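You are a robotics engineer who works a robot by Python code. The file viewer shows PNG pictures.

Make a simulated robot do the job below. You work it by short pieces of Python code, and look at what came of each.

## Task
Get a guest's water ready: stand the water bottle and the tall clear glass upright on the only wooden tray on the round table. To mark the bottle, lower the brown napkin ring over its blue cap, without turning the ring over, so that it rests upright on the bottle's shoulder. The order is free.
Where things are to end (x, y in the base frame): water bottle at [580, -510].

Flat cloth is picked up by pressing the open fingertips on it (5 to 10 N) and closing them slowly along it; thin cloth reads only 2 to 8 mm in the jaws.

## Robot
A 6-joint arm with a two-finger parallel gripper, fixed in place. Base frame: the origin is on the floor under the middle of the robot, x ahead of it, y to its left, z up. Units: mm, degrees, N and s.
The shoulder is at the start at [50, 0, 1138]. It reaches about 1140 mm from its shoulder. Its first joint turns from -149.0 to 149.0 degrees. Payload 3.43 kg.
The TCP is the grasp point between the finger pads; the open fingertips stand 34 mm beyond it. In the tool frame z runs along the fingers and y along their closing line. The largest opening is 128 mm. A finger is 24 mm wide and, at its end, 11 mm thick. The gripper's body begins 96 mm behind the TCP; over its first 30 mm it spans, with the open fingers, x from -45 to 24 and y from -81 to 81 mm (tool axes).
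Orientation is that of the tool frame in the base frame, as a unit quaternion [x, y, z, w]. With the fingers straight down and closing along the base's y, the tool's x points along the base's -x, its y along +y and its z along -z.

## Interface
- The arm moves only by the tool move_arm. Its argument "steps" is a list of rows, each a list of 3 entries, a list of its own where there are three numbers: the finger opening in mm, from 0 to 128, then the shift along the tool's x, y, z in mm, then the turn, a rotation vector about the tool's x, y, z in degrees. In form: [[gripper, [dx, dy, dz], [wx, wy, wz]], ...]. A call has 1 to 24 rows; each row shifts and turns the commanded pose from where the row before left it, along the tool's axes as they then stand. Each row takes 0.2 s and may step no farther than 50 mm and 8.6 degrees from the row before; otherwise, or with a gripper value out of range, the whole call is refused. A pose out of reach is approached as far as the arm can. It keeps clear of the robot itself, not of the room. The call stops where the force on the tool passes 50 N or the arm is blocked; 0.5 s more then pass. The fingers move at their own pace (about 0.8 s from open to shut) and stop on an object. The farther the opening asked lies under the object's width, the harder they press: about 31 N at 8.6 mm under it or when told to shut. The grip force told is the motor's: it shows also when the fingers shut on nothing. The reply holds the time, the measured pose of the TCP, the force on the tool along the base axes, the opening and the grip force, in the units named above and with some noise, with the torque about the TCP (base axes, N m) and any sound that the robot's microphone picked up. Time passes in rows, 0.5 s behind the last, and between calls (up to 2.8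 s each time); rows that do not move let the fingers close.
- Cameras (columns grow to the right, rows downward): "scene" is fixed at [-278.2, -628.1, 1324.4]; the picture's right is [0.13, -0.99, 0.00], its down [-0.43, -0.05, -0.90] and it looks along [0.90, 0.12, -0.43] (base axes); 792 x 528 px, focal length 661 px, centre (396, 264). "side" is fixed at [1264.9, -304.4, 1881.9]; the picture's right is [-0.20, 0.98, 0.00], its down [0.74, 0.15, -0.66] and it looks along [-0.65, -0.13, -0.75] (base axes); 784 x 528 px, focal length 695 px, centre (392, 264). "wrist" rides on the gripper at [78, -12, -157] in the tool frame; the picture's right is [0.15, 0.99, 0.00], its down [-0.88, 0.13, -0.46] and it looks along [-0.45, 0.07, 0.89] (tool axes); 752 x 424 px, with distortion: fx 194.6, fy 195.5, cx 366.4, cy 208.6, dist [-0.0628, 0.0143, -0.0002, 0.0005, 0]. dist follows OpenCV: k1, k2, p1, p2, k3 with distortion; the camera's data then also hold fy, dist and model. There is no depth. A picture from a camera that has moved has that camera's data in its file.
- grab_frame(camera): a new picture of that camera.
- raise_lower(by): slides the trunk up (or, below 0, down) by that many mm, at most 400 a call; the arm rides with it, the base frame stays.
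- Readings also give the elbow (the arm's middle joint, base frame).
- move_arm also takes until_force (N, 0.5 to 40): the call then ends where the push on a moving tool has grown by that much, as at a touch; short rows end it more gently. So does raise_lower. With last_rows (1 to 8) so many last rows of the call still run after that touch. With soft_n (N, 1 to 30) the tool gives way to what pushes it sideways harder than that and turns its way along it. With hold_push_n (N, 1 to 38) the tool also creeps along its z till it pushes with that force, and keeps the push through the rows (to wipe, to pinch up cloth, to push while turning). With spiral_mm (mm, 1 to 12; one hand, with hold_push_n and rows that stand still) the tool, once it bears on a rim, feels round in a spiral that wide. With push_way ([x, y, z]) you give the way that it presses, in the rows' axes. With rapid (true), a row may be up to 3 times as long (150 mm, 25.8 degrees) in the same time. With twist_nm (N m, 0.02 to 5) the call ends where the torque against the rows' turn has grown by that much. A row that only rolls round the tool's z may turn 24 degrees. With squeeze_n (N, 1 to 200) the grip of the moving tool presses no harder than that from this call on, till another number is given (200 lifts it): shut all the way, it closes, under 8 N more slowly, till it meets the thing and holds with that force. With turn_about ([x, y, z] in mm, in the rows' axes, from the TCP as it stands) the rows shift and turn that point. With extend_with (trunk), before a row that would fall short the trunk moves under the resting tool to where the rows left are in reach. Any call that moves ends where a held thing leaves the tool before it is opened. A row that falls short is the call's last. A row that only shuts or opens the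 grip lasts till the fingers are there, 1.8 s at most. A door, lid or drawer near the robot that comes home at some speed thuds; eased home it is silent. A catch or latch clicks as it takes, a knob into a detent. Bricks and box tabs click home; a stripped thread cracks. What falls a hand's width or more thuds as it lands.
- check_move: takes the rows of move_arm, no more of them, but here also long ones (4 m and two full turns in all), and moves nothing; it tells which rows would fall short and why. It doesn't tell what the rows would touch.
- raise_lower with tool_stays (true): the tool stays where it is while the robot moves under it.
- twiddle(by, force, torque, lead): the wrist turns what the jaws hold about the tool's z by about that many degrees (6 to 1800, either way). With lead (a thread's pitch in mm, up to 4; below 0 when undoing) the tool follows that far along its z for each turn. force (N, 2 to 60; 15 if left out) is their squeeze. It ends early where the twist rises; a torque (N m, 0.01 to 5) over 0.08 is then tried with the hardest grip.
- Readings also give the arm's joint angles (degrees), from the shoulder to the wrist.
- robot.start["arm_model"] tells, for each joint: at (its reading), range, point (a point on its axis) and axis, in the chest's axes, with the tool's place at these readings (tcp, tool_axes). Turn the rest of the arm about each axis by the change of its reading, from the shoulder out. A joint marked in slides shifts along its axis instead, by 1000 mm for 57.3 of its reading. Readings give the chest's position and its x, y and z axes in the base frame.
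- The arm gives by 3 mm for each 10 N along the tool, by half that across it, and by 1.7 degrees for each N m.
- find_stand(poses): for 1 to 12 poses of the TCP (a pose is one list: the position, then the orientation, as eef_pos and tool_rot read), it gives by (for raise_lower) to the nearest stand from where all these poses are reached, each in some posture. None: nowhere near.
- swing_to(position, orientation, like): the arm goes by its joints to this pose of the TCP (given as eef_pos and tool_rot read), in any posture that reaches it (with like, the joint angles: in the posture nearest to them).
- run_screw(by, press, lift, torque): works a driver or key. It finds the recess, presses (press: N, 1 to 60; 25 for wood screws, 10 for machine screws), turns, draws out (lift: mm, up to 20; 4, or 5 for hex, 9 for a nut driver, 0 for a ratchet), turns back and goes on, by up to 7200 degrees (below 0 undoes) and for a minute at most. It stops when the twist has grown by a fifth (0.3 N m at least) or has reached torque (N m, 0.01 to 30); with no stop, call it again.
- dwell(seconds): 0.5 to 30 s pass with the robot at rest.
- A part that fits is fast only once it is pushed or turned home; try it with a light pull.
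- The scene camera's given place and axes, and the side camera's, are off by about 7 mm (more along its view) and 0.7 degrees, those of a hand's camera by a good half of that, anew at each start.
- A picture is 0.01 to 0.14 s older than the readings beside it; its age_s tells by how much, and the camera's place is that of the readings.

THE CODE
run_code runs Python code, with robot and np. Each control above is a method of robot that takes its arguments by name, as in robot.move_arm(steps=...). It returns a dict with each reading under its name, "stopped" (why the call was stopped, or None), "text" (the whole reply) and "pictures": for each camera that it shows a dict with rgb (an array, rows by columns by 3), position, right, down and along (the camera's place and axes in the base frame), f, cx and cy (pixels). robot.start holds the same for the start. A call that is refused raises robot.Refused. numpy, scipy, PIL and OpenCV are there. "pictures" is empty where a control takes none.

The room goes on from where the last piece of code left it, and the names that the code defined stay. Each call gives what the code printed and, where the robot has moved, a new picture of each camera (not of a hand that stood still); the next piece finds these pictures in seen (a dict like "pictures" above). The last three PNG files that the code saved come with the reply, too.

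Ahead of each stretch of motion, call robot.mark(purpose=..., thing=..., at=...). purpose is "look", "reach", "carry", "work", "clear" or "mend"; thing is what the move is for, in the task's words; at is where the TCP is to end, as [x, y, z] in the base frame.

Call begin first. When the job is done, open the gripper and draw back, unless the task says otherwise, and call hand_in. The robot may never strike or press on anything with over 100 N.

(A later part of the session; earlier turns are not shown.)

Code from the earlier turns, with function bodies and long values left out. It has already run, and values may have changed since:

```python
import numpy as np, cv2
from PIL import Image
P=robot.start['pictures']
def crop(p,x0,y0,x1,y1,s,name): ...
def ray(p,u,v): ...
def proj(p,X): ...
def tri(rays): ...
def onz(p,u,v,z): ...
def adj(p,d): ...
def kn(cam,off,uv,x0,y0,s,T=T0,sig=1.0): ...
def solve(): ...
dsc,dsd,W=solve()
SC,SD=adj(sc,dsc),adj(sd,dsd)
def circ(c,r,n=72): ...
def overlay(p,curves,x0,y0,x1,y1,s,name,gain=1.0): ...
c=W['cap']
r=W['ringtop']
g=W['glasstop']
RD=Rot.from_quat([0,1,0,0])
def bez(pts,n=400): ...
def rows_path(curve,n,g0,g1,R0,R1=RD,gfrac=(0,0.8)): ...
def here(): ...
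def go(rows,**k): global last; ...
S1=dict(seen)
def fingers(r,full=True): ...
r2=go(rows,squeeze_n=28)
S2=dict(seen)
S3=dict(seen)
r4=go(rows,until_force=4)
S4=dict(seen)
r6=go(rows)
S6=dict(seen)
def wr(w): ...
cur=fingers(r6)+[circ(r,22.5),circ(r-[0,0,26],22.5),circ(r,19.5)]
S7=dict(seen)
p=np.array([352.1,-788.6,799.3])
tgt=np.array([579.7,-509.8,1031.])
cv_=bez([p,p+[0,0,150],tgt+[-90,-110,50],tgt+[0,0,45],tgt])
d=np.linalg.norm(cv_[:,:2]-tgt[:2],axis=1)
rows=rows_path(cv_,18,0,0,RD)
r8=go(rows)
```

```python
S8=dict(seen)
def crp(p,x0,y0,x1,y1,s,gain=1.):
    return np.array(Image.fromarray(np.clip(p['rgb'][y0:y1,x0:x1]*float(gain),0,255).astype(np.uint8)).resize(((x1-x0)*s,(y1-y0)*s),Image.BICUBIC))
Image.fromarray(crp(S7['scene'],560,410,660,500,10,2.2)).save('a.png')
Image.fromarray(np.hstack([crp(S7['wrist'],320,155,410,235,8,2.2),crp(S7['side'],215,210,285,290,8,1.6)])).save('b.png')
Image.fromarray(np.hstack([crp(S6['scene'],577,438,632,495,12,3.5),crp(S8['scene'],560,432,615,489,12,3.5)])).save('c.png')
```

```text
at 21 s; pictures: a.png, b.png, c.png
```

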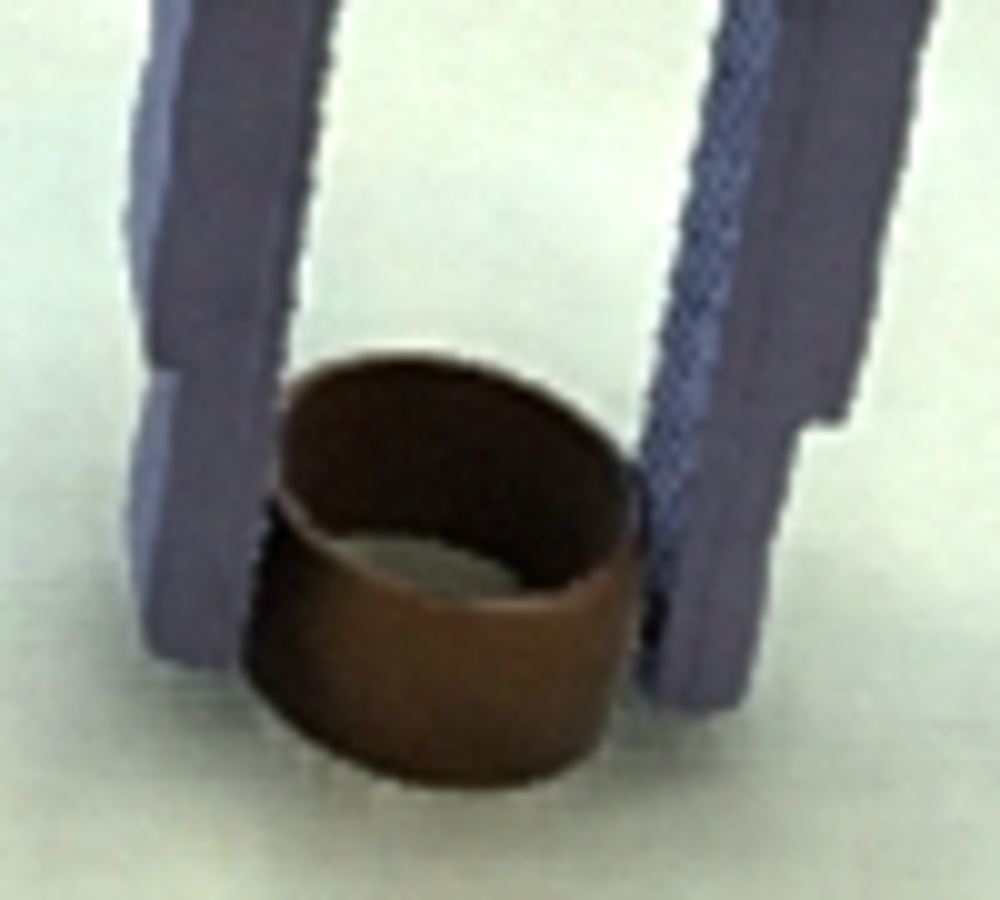

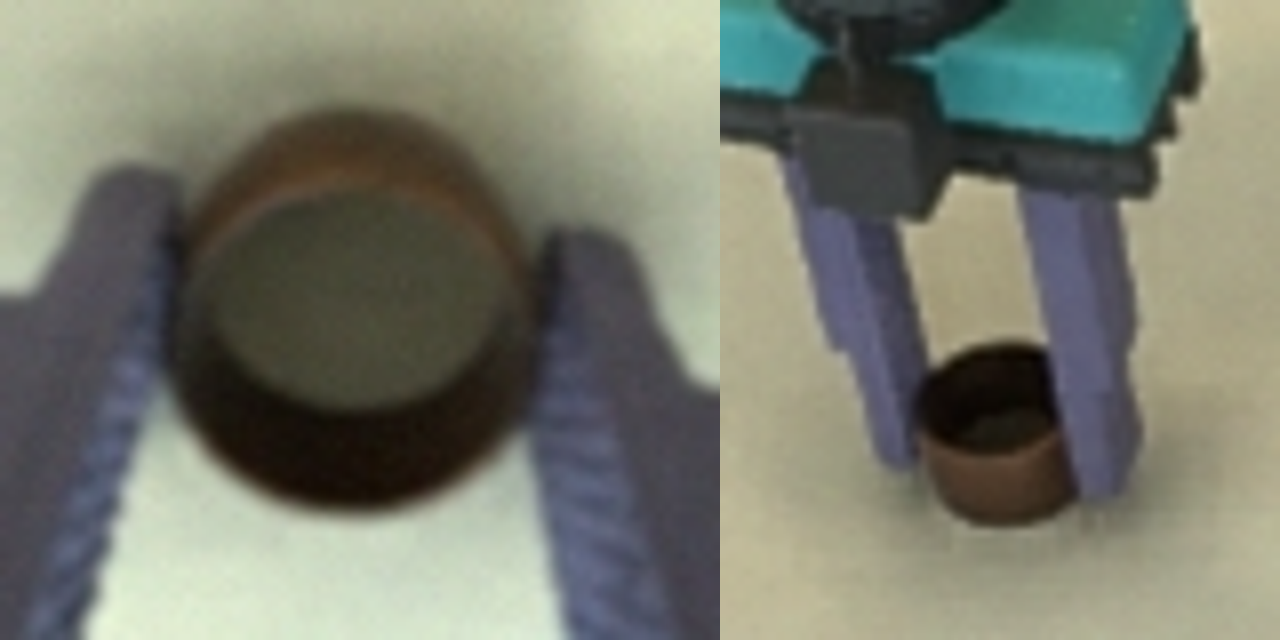

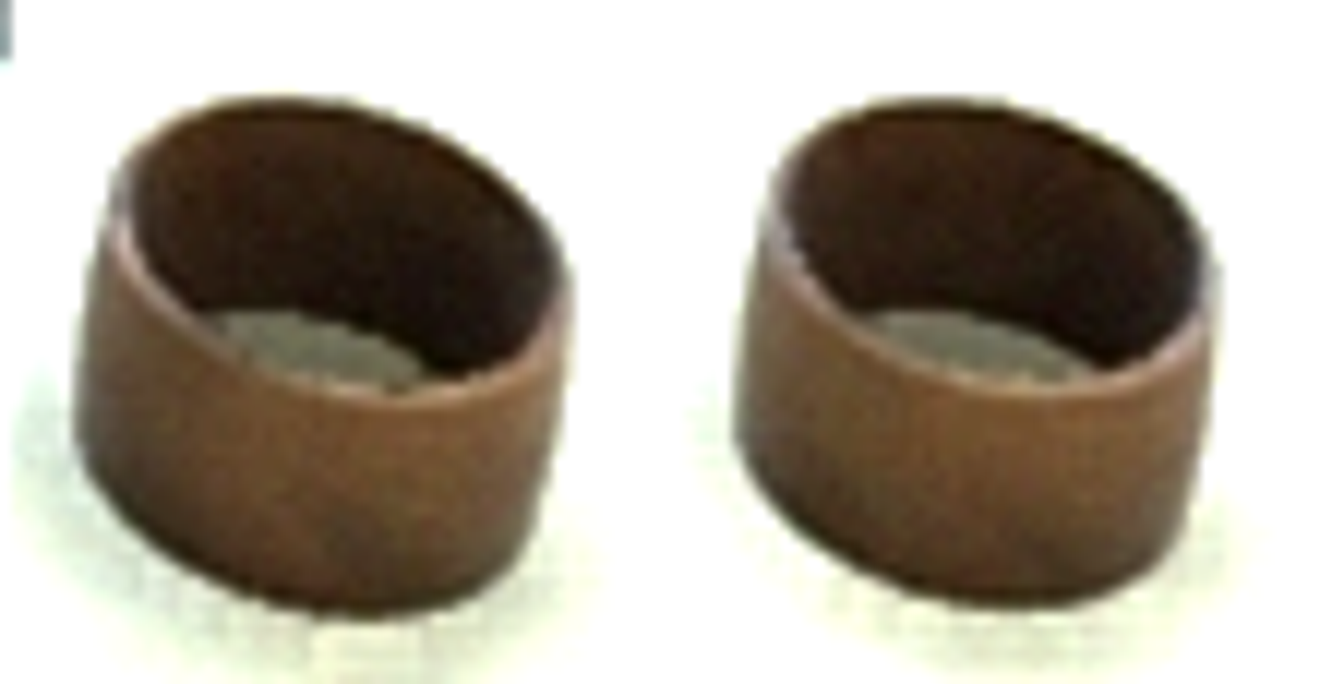

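```python
def avg(cam,n=12):
    fs=[robot.grab_frame(camera=cam)['pictures'][cam] for i in range(n)]
    q=dict(fs[0]);q['rgb']=np.mean([f['rgb'].astype(float) for f in fs],0);return q
A8={k:avg(k) for k in('scene','side','wrist')}
B={k:dict(P[k],rgb=np.mean([s[k]['rgb'].astype(float) for s in ((P,S1,S2,S3,S4,S6) if k=='scene' else (S3,S4,S6))],0)) for k in('scene','side')}
def cen(p,box,thr):
    x0,y0,x1,y1=box
    im=cv2.resize(p['rgb'][y0:y1,x0:x1].astype(np.float32),None,fx=8,fy=8,interpolation=cv2.INTER_CUBIC)
    m=(im[...,1]<thr).astype(np.uint8)
    cs,_=cv2.findContours(m,cv2.RETR_EXTERNAL,cv2.CHAIN_APPROX_NONE);h=cv2.convexHull(max(cs,key=cv2.contourArea));M=cv2.moments(h)
    return np.array([x0+(M['m10']/M['m00']+.5)/8,y0+(M['m01']/M['m00']+.5)/8]),M['m00']/64
a0=cen(B['scene'],(577,438,632,495),50);a1=cen(A8['scene'],(560,432,615,489),50)
b0=cen(B['side'],(235,248,268,282),65);b1=cen(A8['side'],(242,252,275,286),65)
print(a0,a1,b0,b1)
m0=tri([ray(SC,*a0[0]),ray(SD,*b0[0])]);m1=tri([ray(SC,*a1[0]),ray(SD,*b1[0])]);print(m0,m1)
print(onz(SC,*a1[0],774.4)-onz(SC,*a0[0],774.4),onz(SD,*b1[0],774.4)-onz(SD,*b0[0],774.4))
dl=onz(SC,*a1[0],774.4)-onz(SC,*a0[0],774.4)
rn=r+dl
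def unwrap(p,cam,top,rad,a0,a1):
    a=np.radians(np.linspace(a0,a1,600));z=np.linspace(0,-26,240)
    A,Z=np.meshgrid(a,z);X=np.stack([top[0]+rad*np.cos(A),top[1]+rad*np.sin(A),top[2]+Z],-1).reshape(-1,3)
    uv=(proj(cam,X)-.5).reshape(240,600,2).astype(np.float32)
    return cv2.remap(p['rgb'].astype(np.float32),uv[...,0],uv[...,1],cv2.INTER_CUBIC)
ims=[unwrap(B['scene'],SC,r,22.3,100,235),unwrap(A8['scene'],SC,rn,22.3,100,235)]
def nm(im):
    g_=im[...,0];g_=g_/np.median(g_[30:200],axis=0,keepdims=True);g_=g_/np.median(g_,axis=1,keepdims=True)
    return np.repeat(np.clip(128+(g_-1)*700,0,255)[...,None],3,2)
Image.fromarray(np.vstack([np.hstack([np.clip(i*5,0,255),nm(i)]) for i in ims]).astype(np.uint8)).save('a.png')
Image.fromarray(np.hstack([crp(B['scene'],577,438,632,495,12,5),crp(A8['scene'],560,432,615,489,12,5)])).save('b.png')
overlay(wr(A8['wrist']),fingers(r8)+[circ(rn,22.5),circ(rn-[0,0,26],22.5)],315,115,405,205,10,'c.png',1.8)
print(rn)
```

```text
(array([603.88, 467.98]), 1473.265625) (array([586.4 , 461.64]), 1418.140625) (array([250.96, 264.18]), 420.6484375) (array([258.28, 268.25]), 427.3125)
(array([ 352.95, -787.89,  773.07]), [0.4, 0.4]) (array([ 361.17, -768.97,  773.1 ]), [0.4, 0.4])
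[ 8.25 18.83  0.  ] [ 8.2  18.93  0.  ]
[ 361.08 -768.6   787.37]
at 22 s; pictures: a.png, b.png, c.png
```

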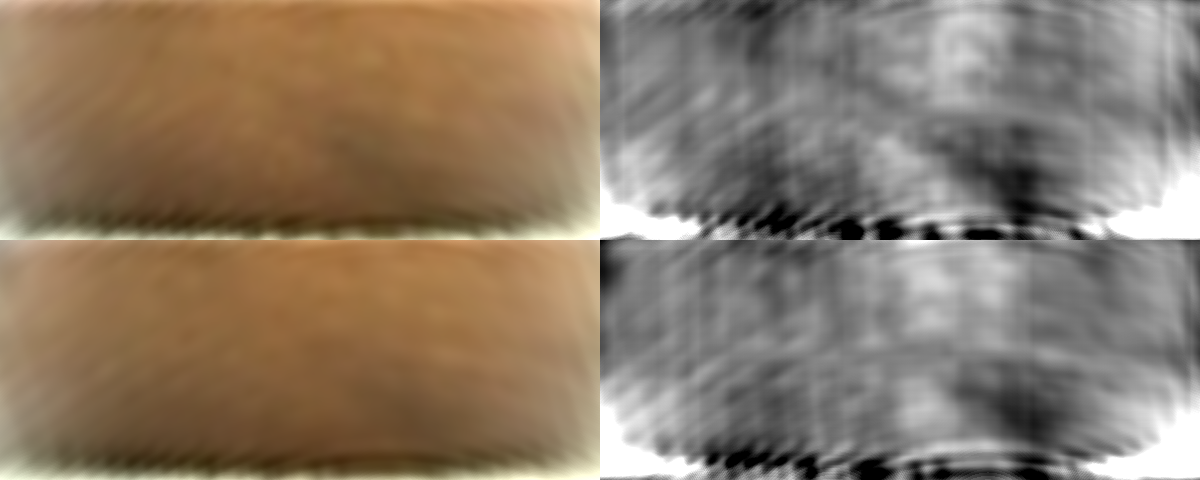

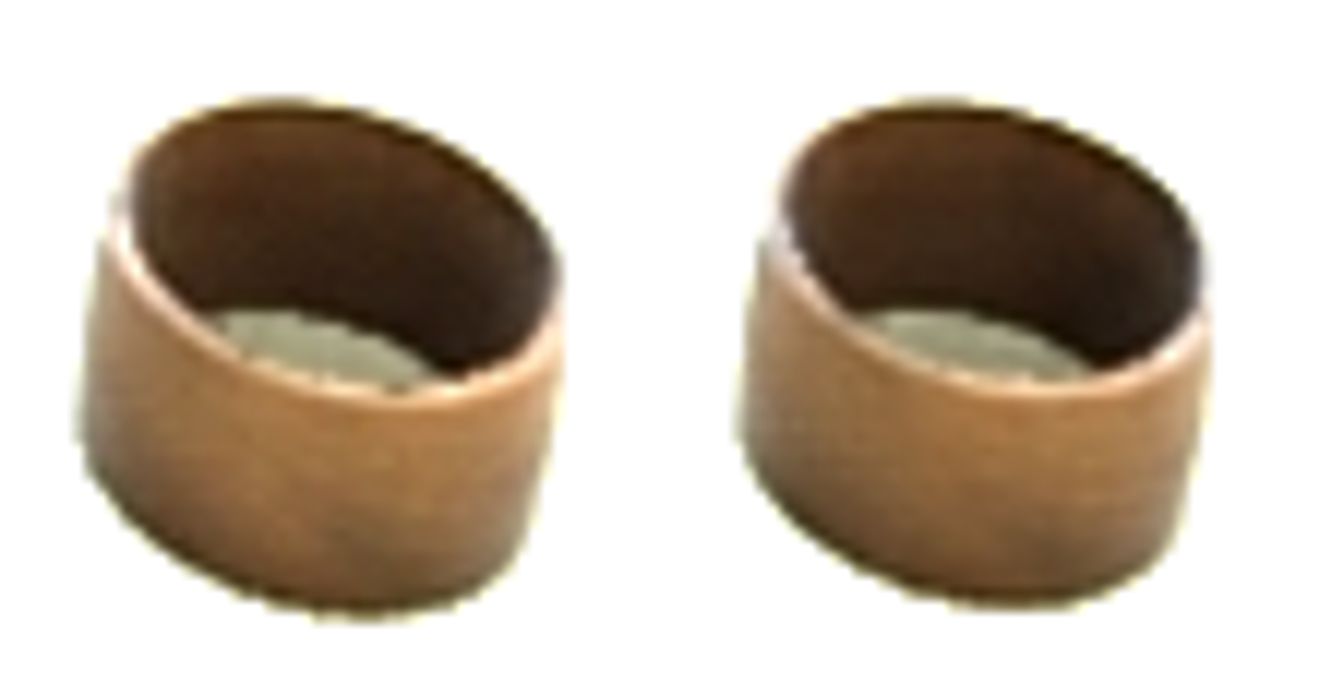

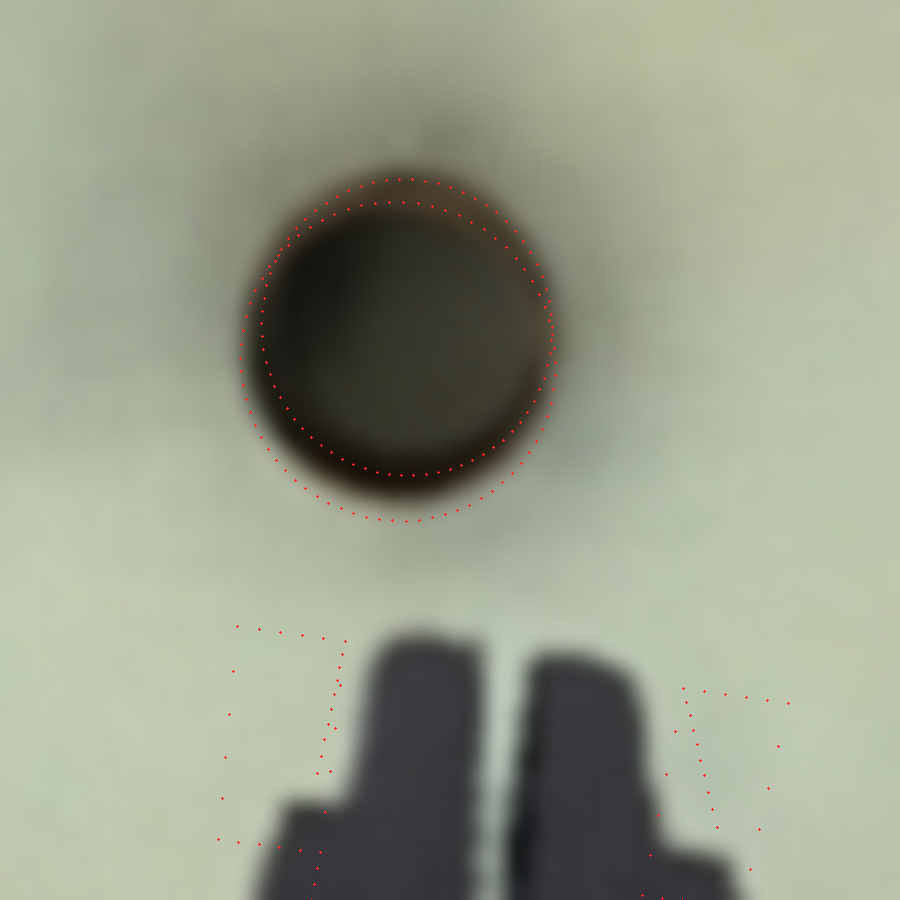

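```python
p,R=here()
tgt=np.array([360.3,-769.2,796.8])
robot.mark(purpose='mend',thing='brown napkin ring',at=tgt.tolist())
rows=rows_path(bez([p,tgt+[0,0,75],tgt+[0,0,50],tgt]),10,68,68,R)
r9=go(rows,squeeze_n=30)
if r9['stopped'] is None and abs(r9['force'][2])<4 and np.linalg.norm(np.array(r9['eef_pos'])-tgt)<3.5:
    r10=go([[0,[0,0,0],[0,0,0]]])
```

```text
t: 24.2
eef_pos: [359.1, -767.6, 795.1]
tool_rot: [0.001, 1.0, -0.002, 0.002]
force: [-0.8, 0.4, 0.9]
ft_torque: [0.0, -0.04, 0.0]
width: 67.8
grip_force: 0.1
joint angles: [68.1, 83.3, 0.0, 17.9, 0.1, -83.0, -68.0]
elbow: [322.3, -674.2, 1055.2]
joints allow a turn about the tool's z of: [240.0, -100.0]
trunk travel left (down, up): [-613.0, 97.0]
chest position: [0.2, -0.5, 1138.4]
chest axes: [[1.0, 0.0, 0.0002], [0.0, 1.0, 0.0], [-0.0002, 0.0, 1.0]]
t: 25.5
eef_pos: [358.9, -767.6, 795.1]
tool_rot: [0.001, 1.0, 0.0, 0.002]
force: [-0.2, 0.3, 1.0]
mean force: [0.16, -0.02, 0.04]
ft_torque: [-0.02, 0.01, 0.0]
width: 43.9
grip_force: 31.0
joint angles: [68.1, 83.3, 0.0, 18.0, 0.1, -83.3, -68.0]
elbow: [320.6, -677.6, 1053.8]
joints allow a turn about the tool's z of: [240.0, -100.0]
trunk travel left (down, up): [-613.0, 97.0]
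chest position: [0.2, -0.5, 1138.4]
chest axes: [[1.0, 0.0, 0.0002], [0.0, 1.0, 0.0], [-0.0002, 0.0, 1.0]]
at 26 s; pictures: scene, wrist, side
```

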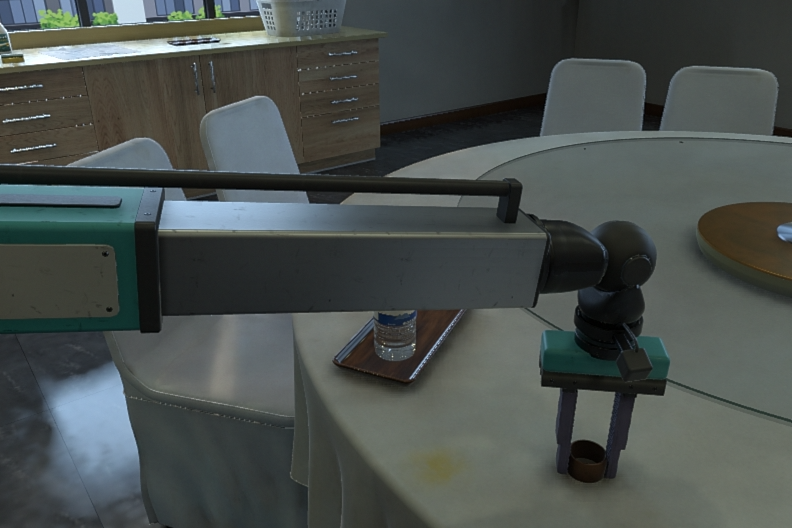

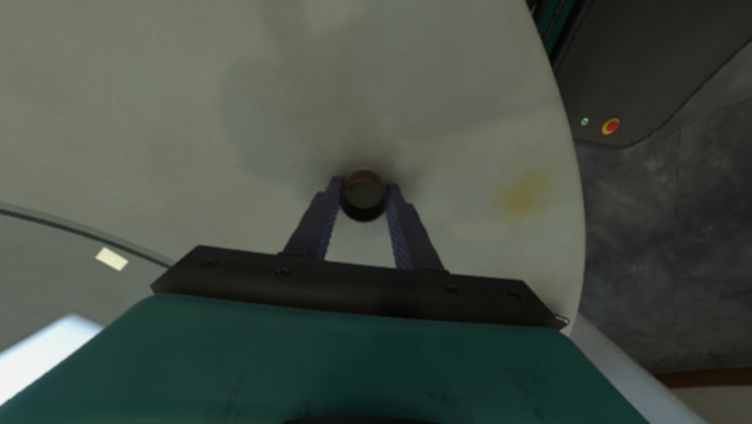

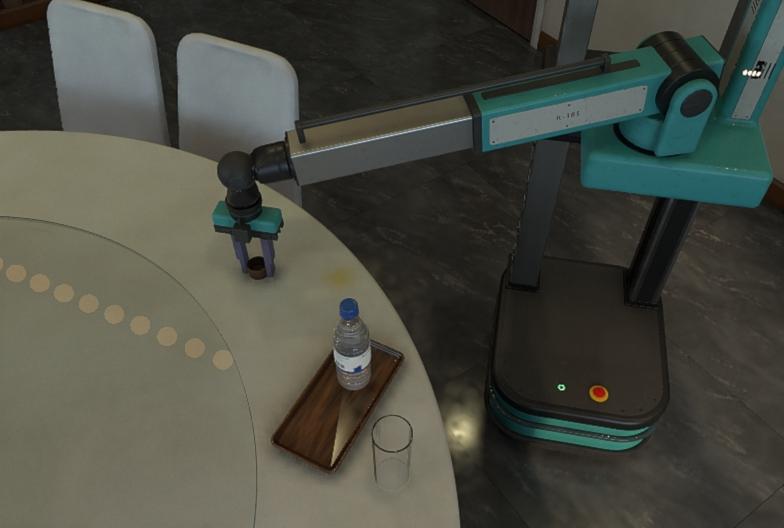

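```python
S10=dict(seen);A10=avg('wrist',5)
p,R=here()
robot.mark(purpose='carry',thing='brown napkin ring',at=[579,-510,975])
r11=go(rows_path(bez([p,p+[0,0,20]]),4,0,0,RD))
A11=avg('wrist',5)
Image.fromarray(np.hstack([crp(A10,320,155,410,235,7,2.2),crp(A11,320,155,410,235,7,2.2)])).save('a.png')
Image.fromarray(np.hstack([crp(S10['scene'],545,400,635,490,7,2.2),crp(avg('scene',2),545,390,635,480,7,2.2)])).save('b.png')
```

```text
t: 26.7
eef_pos: [358.9, -769.6, 816.4]
tool_rot: [0.001, 1.0, 0.0, 0.002]
force: [-0.2, 0.7, 0.3]
ft_torque: [0.0, -0.03, -0.04]
width: 43.9
grip_force: 30.5
joint angles: [68.2, 84.8, 0.0, 17.9, 0.2, -84.8, -68.1]
elbow: [317.0, -675.3, 1071.9]
joints allow a turn about the tool's z of: [240.0, -100.0]
trunk travel left (down, up): [-613.0, 97.0]
chest position: [0.2, -0.5, 1138.4]
chest axes: [[1.0, 0.0, 0.0002], [0.0, 1.0, 0.0], [-0.0002, 0.0, 1.0]]
at 27 s; pictures: scene, wrist, side, a.png, b.png
```

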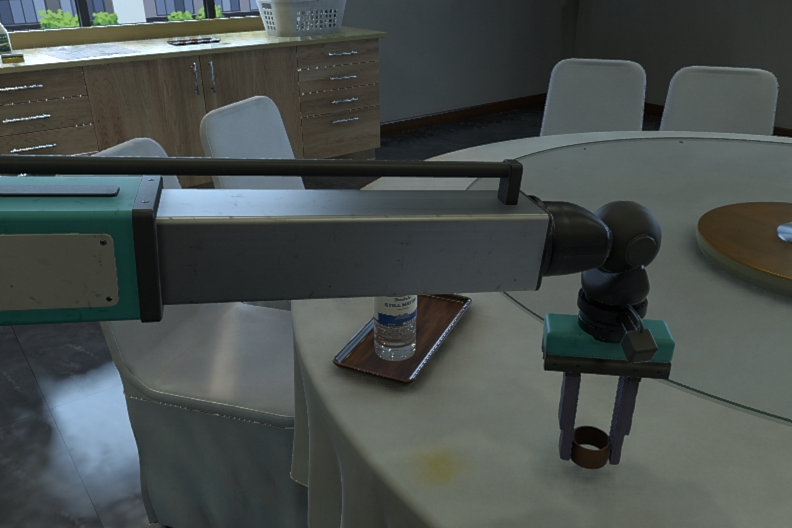

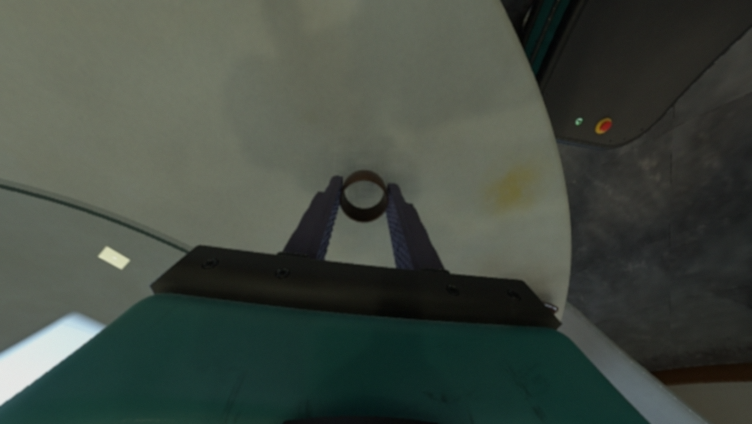

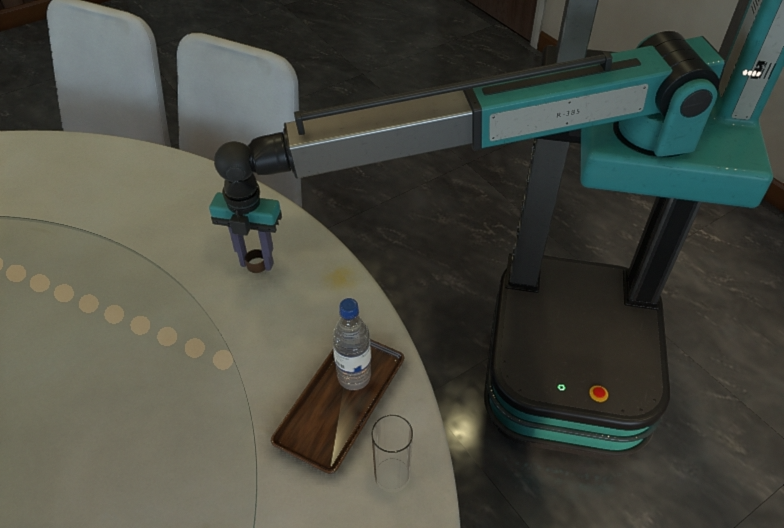

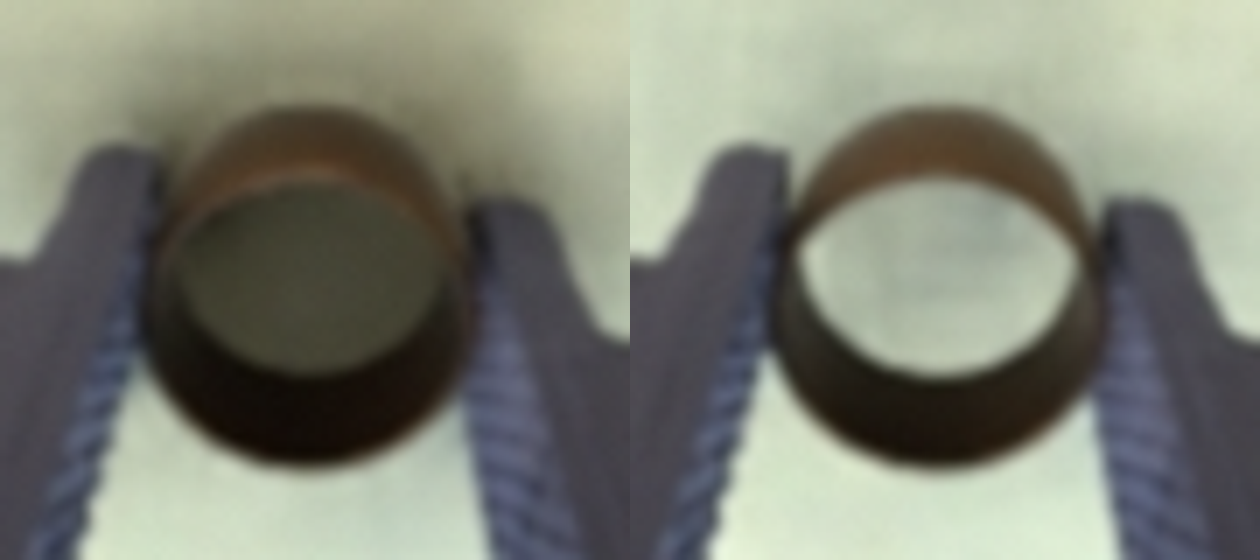

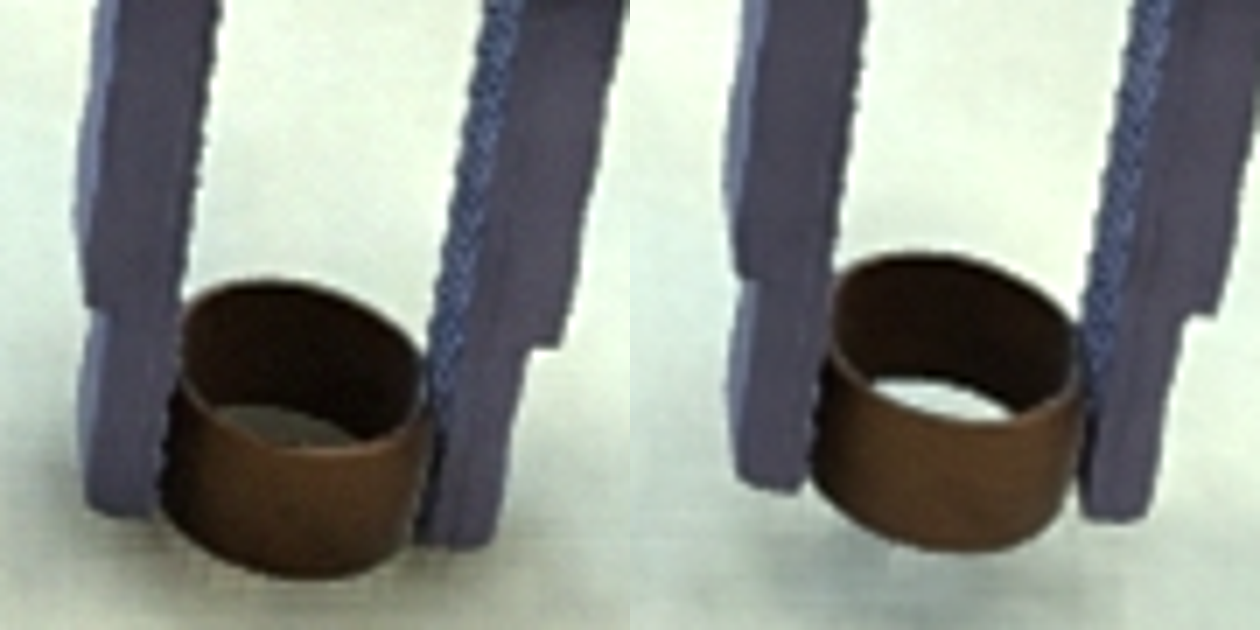

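```python
p=np.array([358.9,-768.8,816.0])
tgt=np.array([578.8,-509.8,1027.])
cv_=bez([p,p+[20,25,120],tgt+[-90,-110,45],tgt+[0,0,40],tgt])
d=np.linalg.norm(cv_[:,:2]-tgt[:2],axis=1);print([(k,round(cv_[np.argmin(abs(d-k)),2])) for k in(200,130,100,70,35,20)])
rows=rows_path(cv_,20,0,0,RD);print(max(np.linalg.norm(r_[1]) for r_ in rows))
r12=go(rows)
```

```text
[(200, 989), (130, 1028), (100, 1039), (70, 1046), (35, 1048), (20, 1046)]
35.162016404412384
t: 31.1
eef_pos: [580.0, -510.9, 1026.7]
tool_rot: [0.001, 1.0, 0.0, 0.002]
force: [-0.8, -0.1, -0.3]
ft_torque: [0.01, 0.01, -0.03]
width: 43.9
grip_force: 31.3
joint angles: [43.9, 100.4, 0.0, 13.0, 0.1, -100.3, -43.8]
elbow: [508.8, -442.4, 1252.4]
joints allow a turn about the tool's z of: [210.0, -120.0]
trunk travel left (down, up): [-613.0, 97.0]
chest position: [0.3, -0.5, 1138.4]
chest axes: [[1.0, 0.0, 0.0001], [0.0, 1.0, 0.0], [-0.0001, 0.0, 1.0]]
at 31 s; pictures: scene, wrist, side
```

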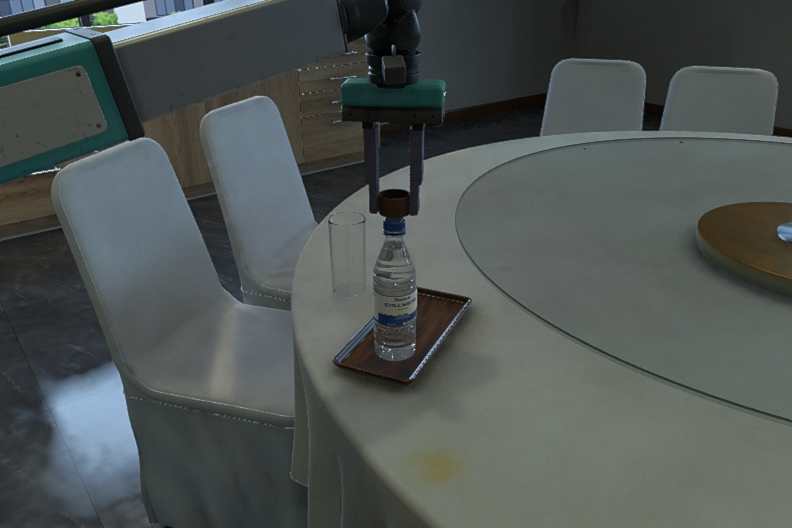

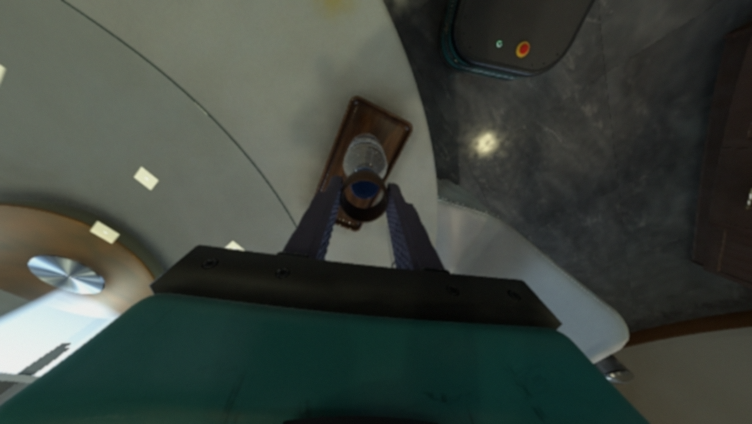

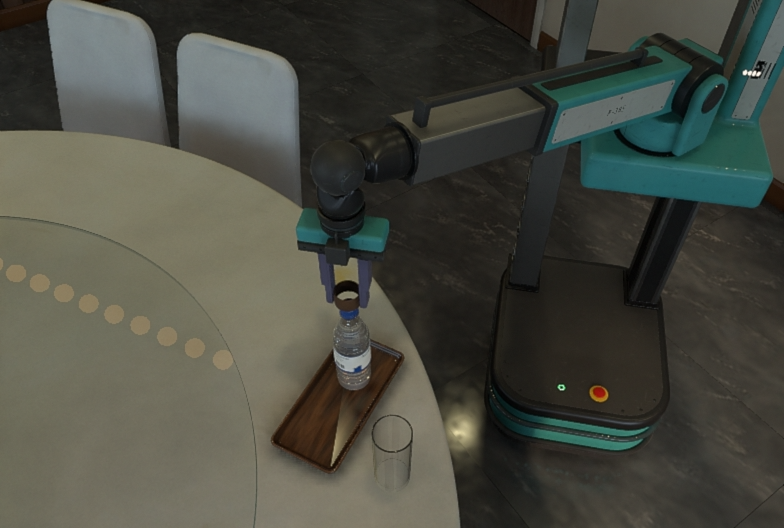

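```python
A12={k:avg(k,5) for k in('scene','side','wrist')}
capc=c+(np.array(r4['eef_pos'])-np.array(r2['eef_pos']))+[0,0.5,0]
rc=np.array(r12['eef_pos'])+[rn[0]-359.0,0,rn[2]-795.1]
print(capc,rc)
cur=[circ(capc,15.5,36),circ(capc-[0,0,18.5],15.5,36),circ(rc,22.3),circ(rc-[0,0,26],22.3)]
overlay(adj(A12['scene'],dsc),cur,360,180,430,255,13,'a.png',2.2)
overlay(adj(A12['side'],dsd),cur,315,270,380,335,14,'b.png',1.6)
overlay(wr(A12['wrist']),cur,325,155,405,230,12,'c.png',2.6)
```

```text
[ 579.74 -509.73  980.82] [ 582.08 -510.9  1018.97]
at 31 s; pictures: a.png, b.png, c.png
```

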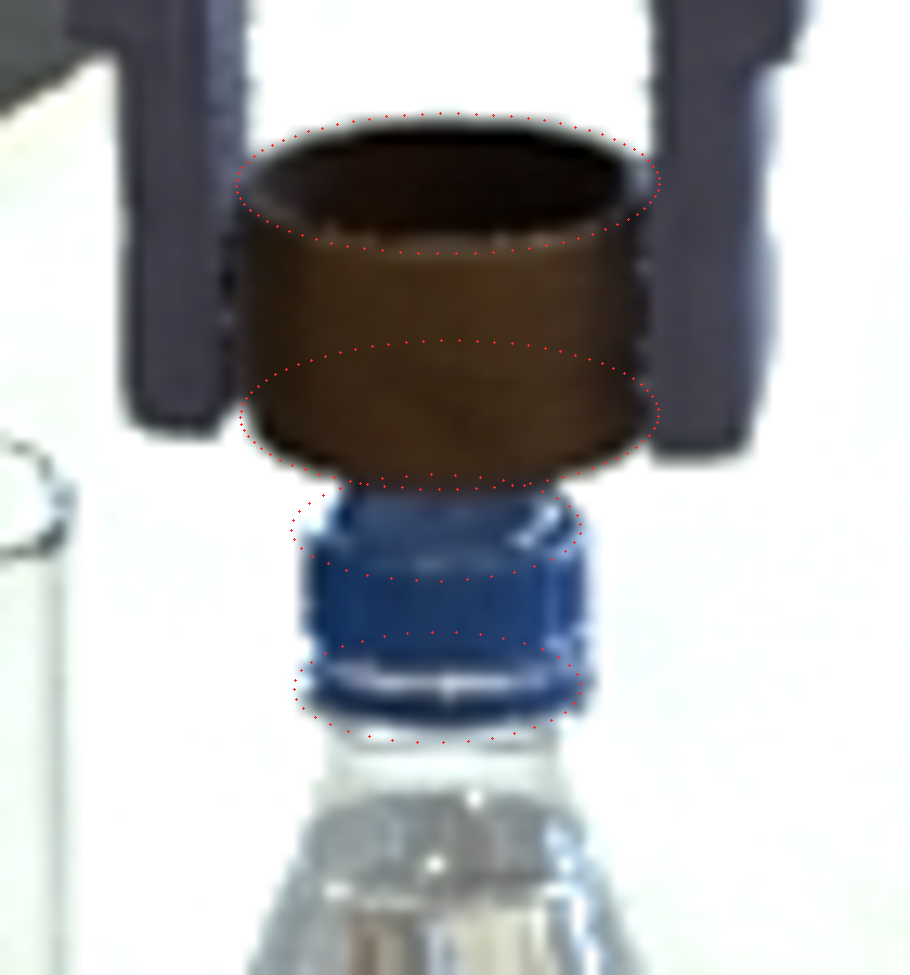

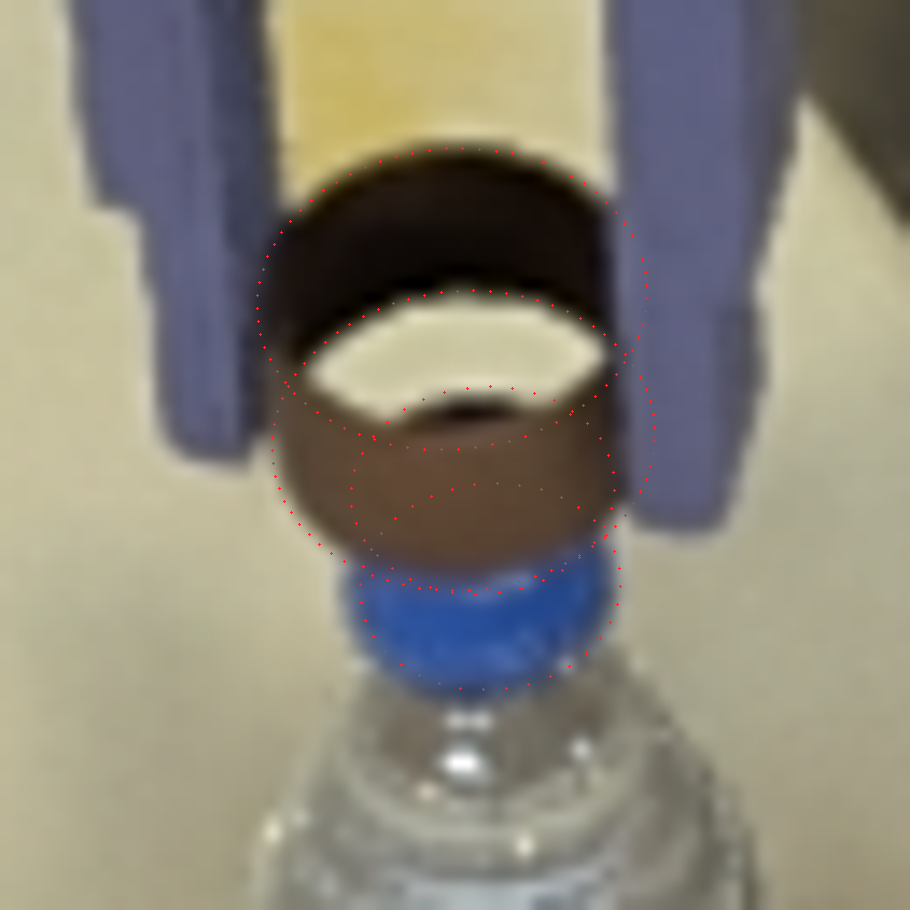

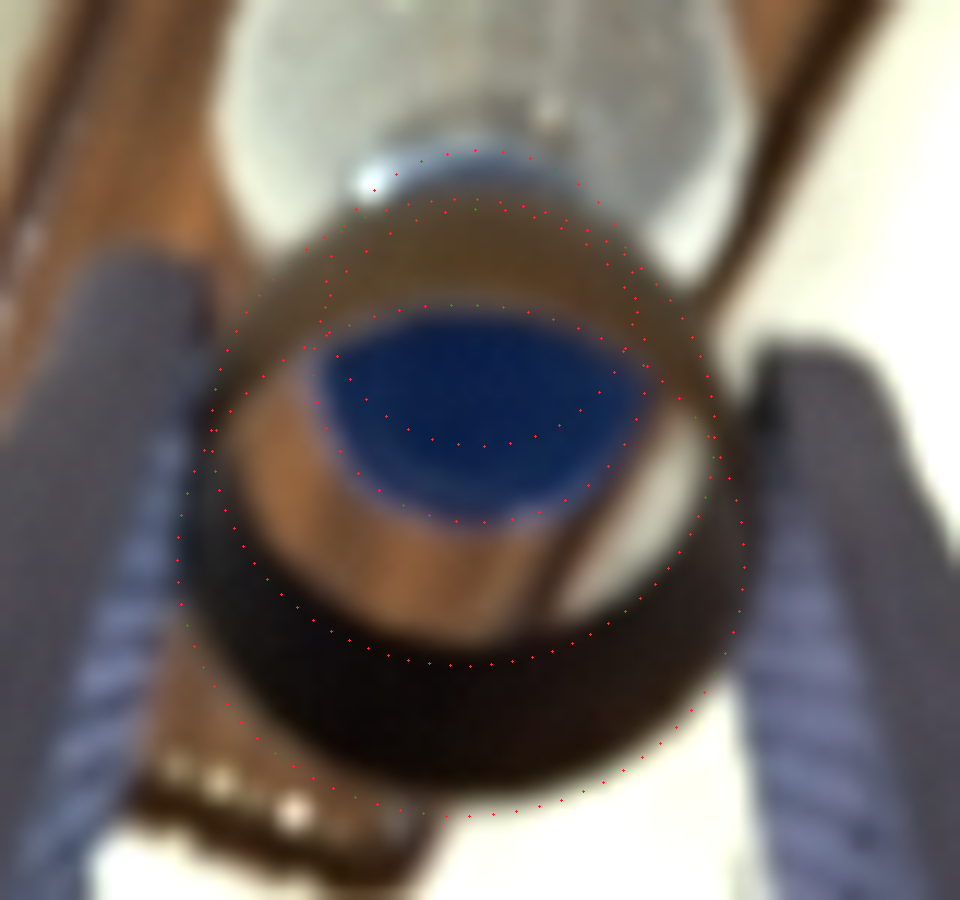

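```python
robot.mark(purpose='carry',thing='brown napkin ring',at=[579.7,-510.6,971])
rows=[[0,[0.15,0.15,5],[0,0,0]]]*2+[[0,[0,0,5],[0,0,0]]]*7+[[0,[0,0,3],[0,0,0]]]+[[0,[0,0,1.4],[0,0,0]]]*14
r13=go(rows,until_force=2.5)
A13={k:avg(k,3) for k in('scene','side','wrist')}
Image.fromarray(np.hstack([crp(A13['scene'],360,195,430,275,9,1.8),crp(A13['side'],315,275,385,355,9,1.5)])).save('a.png')
Image.fromarray(crp(A13['wrist'],320,150,410,235,9,2.2)).save('b.png')
```

```text
t: 35.1
eef_pos: [579.4, -510.2, 972.3]
tool_rot: [0.001, 1.0, 0.0, 0.002]
force: [0.8, 0.6, 0.3]
ft_torque: [0.0, -0.01, -0.02]
width: 43.9
grip_force: 31.4
joint angles: [44.0, 96.2, 0.0, 12.5, 0.2, -96.1, -43.9]
elbow: [506.4, -443.0, 1208.1]
joints allow a turn about the tool's z of: [210.0, -120.0]
trunk travel left (down, up): [-613.0, 97.0]
chest position: [0.3, -0.5, 1138.4]
chest axes: [[1.0, 0.0, 0.0001], [0.0, 1.0, 0.0], [-0.0001, 0.0, 1.0]]
stopped in row 18: the force on the tool changed by as much as was asked; the commanded pose now lies on the row's line, as far along as the tool got
at 35 s; pictures: scene, wrist, side, a.png, b.png
```

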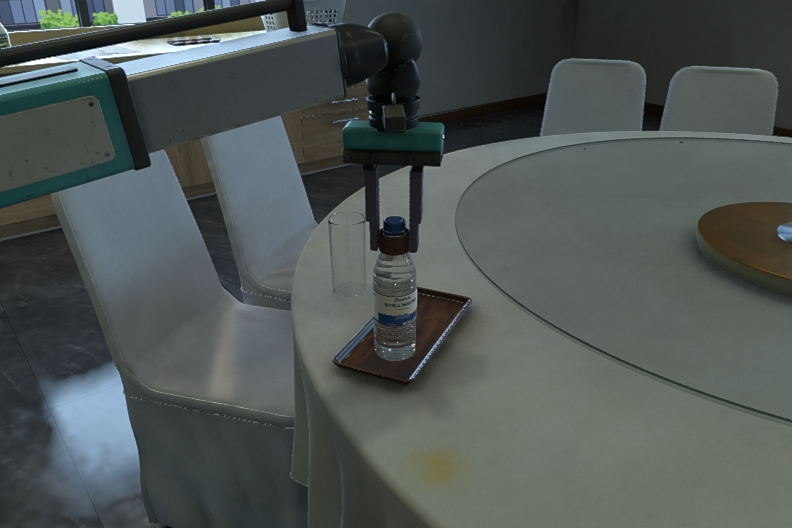

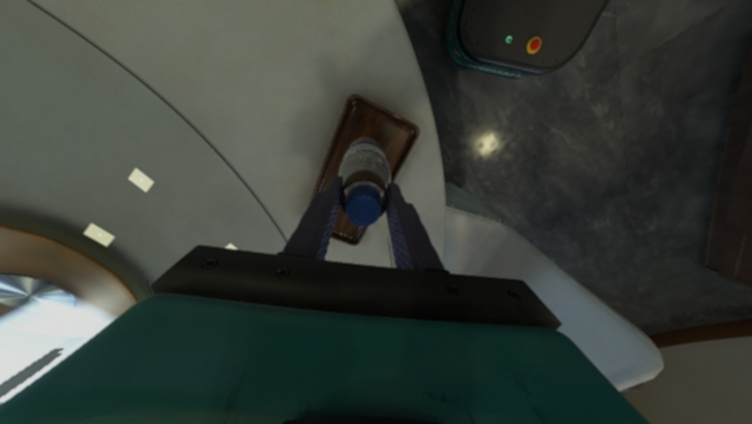

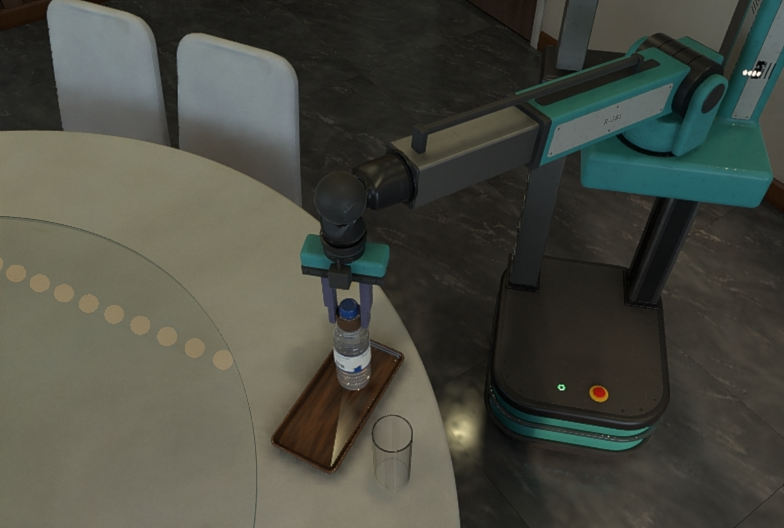

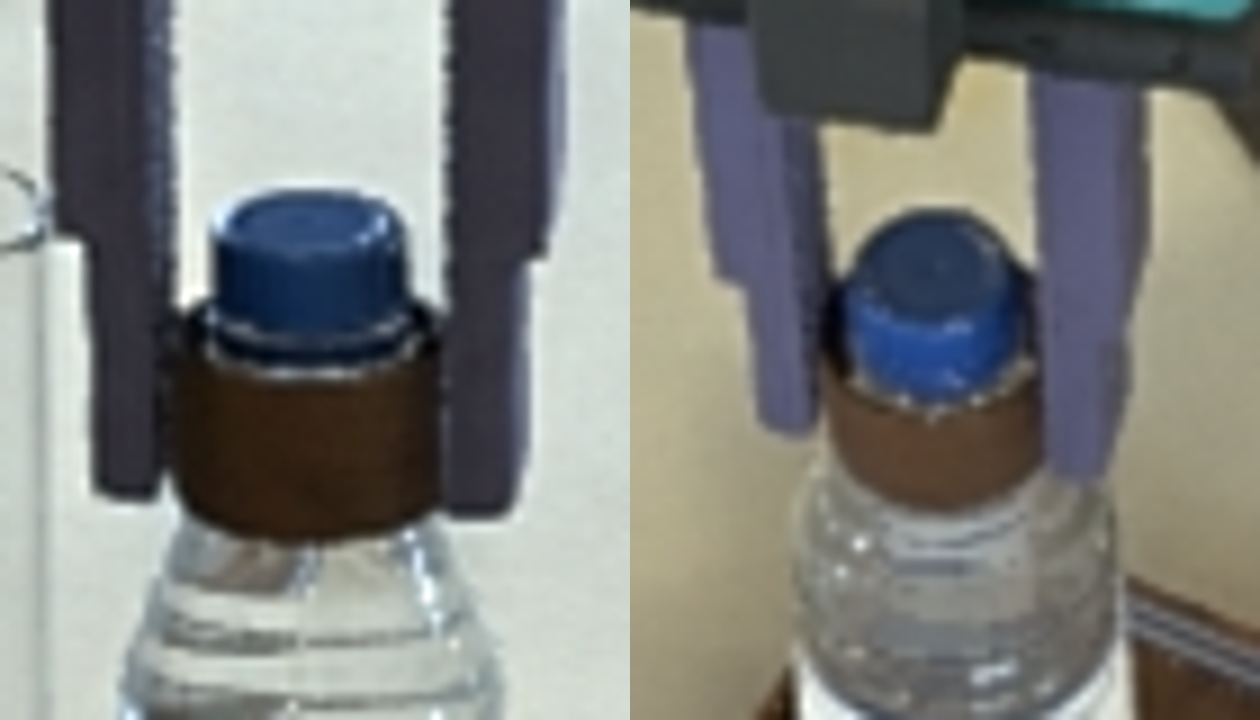

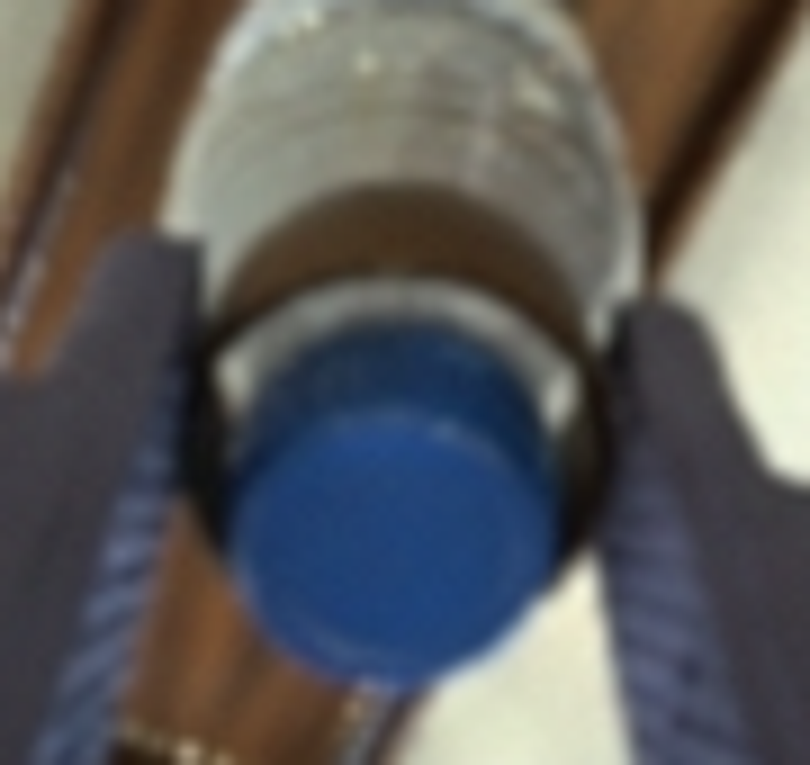

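```python
p,R=here()
robot.mark(purpose='clear',thing='brown napkin ring',at=(p+[0,0,58]).tolist())
r14=go([[72,[0,0,0],[0,0,0]],[78,[0,0,-8],[0,0,0]],[84,[0,0,-16],[0,0,0]],[90,[0,0,-18],[0,0,0]],[96,[0,0,-16],[0,0,0]]])
p,R=here()
tgt=np.array([758.7,-404.4,966.])
robot.mark(purpose='reach',thing='tall clear glass',at=[758.7,-404.4,885])
cv_=bez([p,p+[80,45,10],tgt+[0,0,65],tgt])
rows=rows_path(cv_,11,96,96,RD);print(max(np.linalg.norm(r_[1]) for r_ in rows))
r15=go(rows)
A15={k:avg(k,4) for k in('scene','side','wrist')}
cur=fingers(r15)+[circ(g,32,48),circ(g-[0,0,148],29,48)]
overlay(adj(A15['scene'],dsc),cur,300,165,420,310,7,'a.png',1.6)
overlay(adj(A15['side'],dsd),cur,335,370,450,500,8,'b.png',1.4)
overlay(wr(A15['wrist']),cur,295,115,435,230,8,'c.png',1.6)
```

```text
t: 37.2
eef_pos: [578.0, -509.9, 1030.0]
tool_rot: [0.001, 1.0, 0.0, 0.003]
force: [-0.1, 0.7, 0.2]
ft_torque: [0.02, 0.0, 0.01]
width: 95.8
grip_force: 0.1
joint angles: [44.0, 100.7, 0.0, 13.0, 0.2, -100.4, -43.9]
elbow: [507.3, -440.9, 1259.8]
joints allow a turn about the tool's z of: [210.0, -120.0]
trunk travel left (down, up): [-613.0, 97.0]
chest position: [0.2, -0.4, 1138.4]
chest axes: [[1.0, 0.0, 0.0002], [0.0, 1.0, -0.0001], [-0.0002, 0.0001, 1.0]]
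34.144921685384055
t: 39.7
eef_pos: [759.0, -403.8, 964.6]
tool_rot: [0.001, 1.0, 0.0, 0.0]
force: [1.2, 0.4, 1.0]
ft_torque: [0.0, 0.03, -0.01]
width: 95.8
grip_force: 0.1
joint angles: [29.7, 95.1, 0.0, 17.2, 0.0, -95.0, -29.6]
elbow: [675.1, -358.2, 1205.7]
joints allow a turn about the tool's z of: [200.0, -140.0]
trunk travel left (down, up): [-613.0, 97.0]
chest position: [0.3, -0.5, 1138.4]
chest axes: [[1.0, 0.0, 0.0001], [0.0, 1.0, 0.0], [-0.0001, 0.0, 1.0]]
at 40 s; pictures: scene, wrist, side, a.png, b.png, c.png
```

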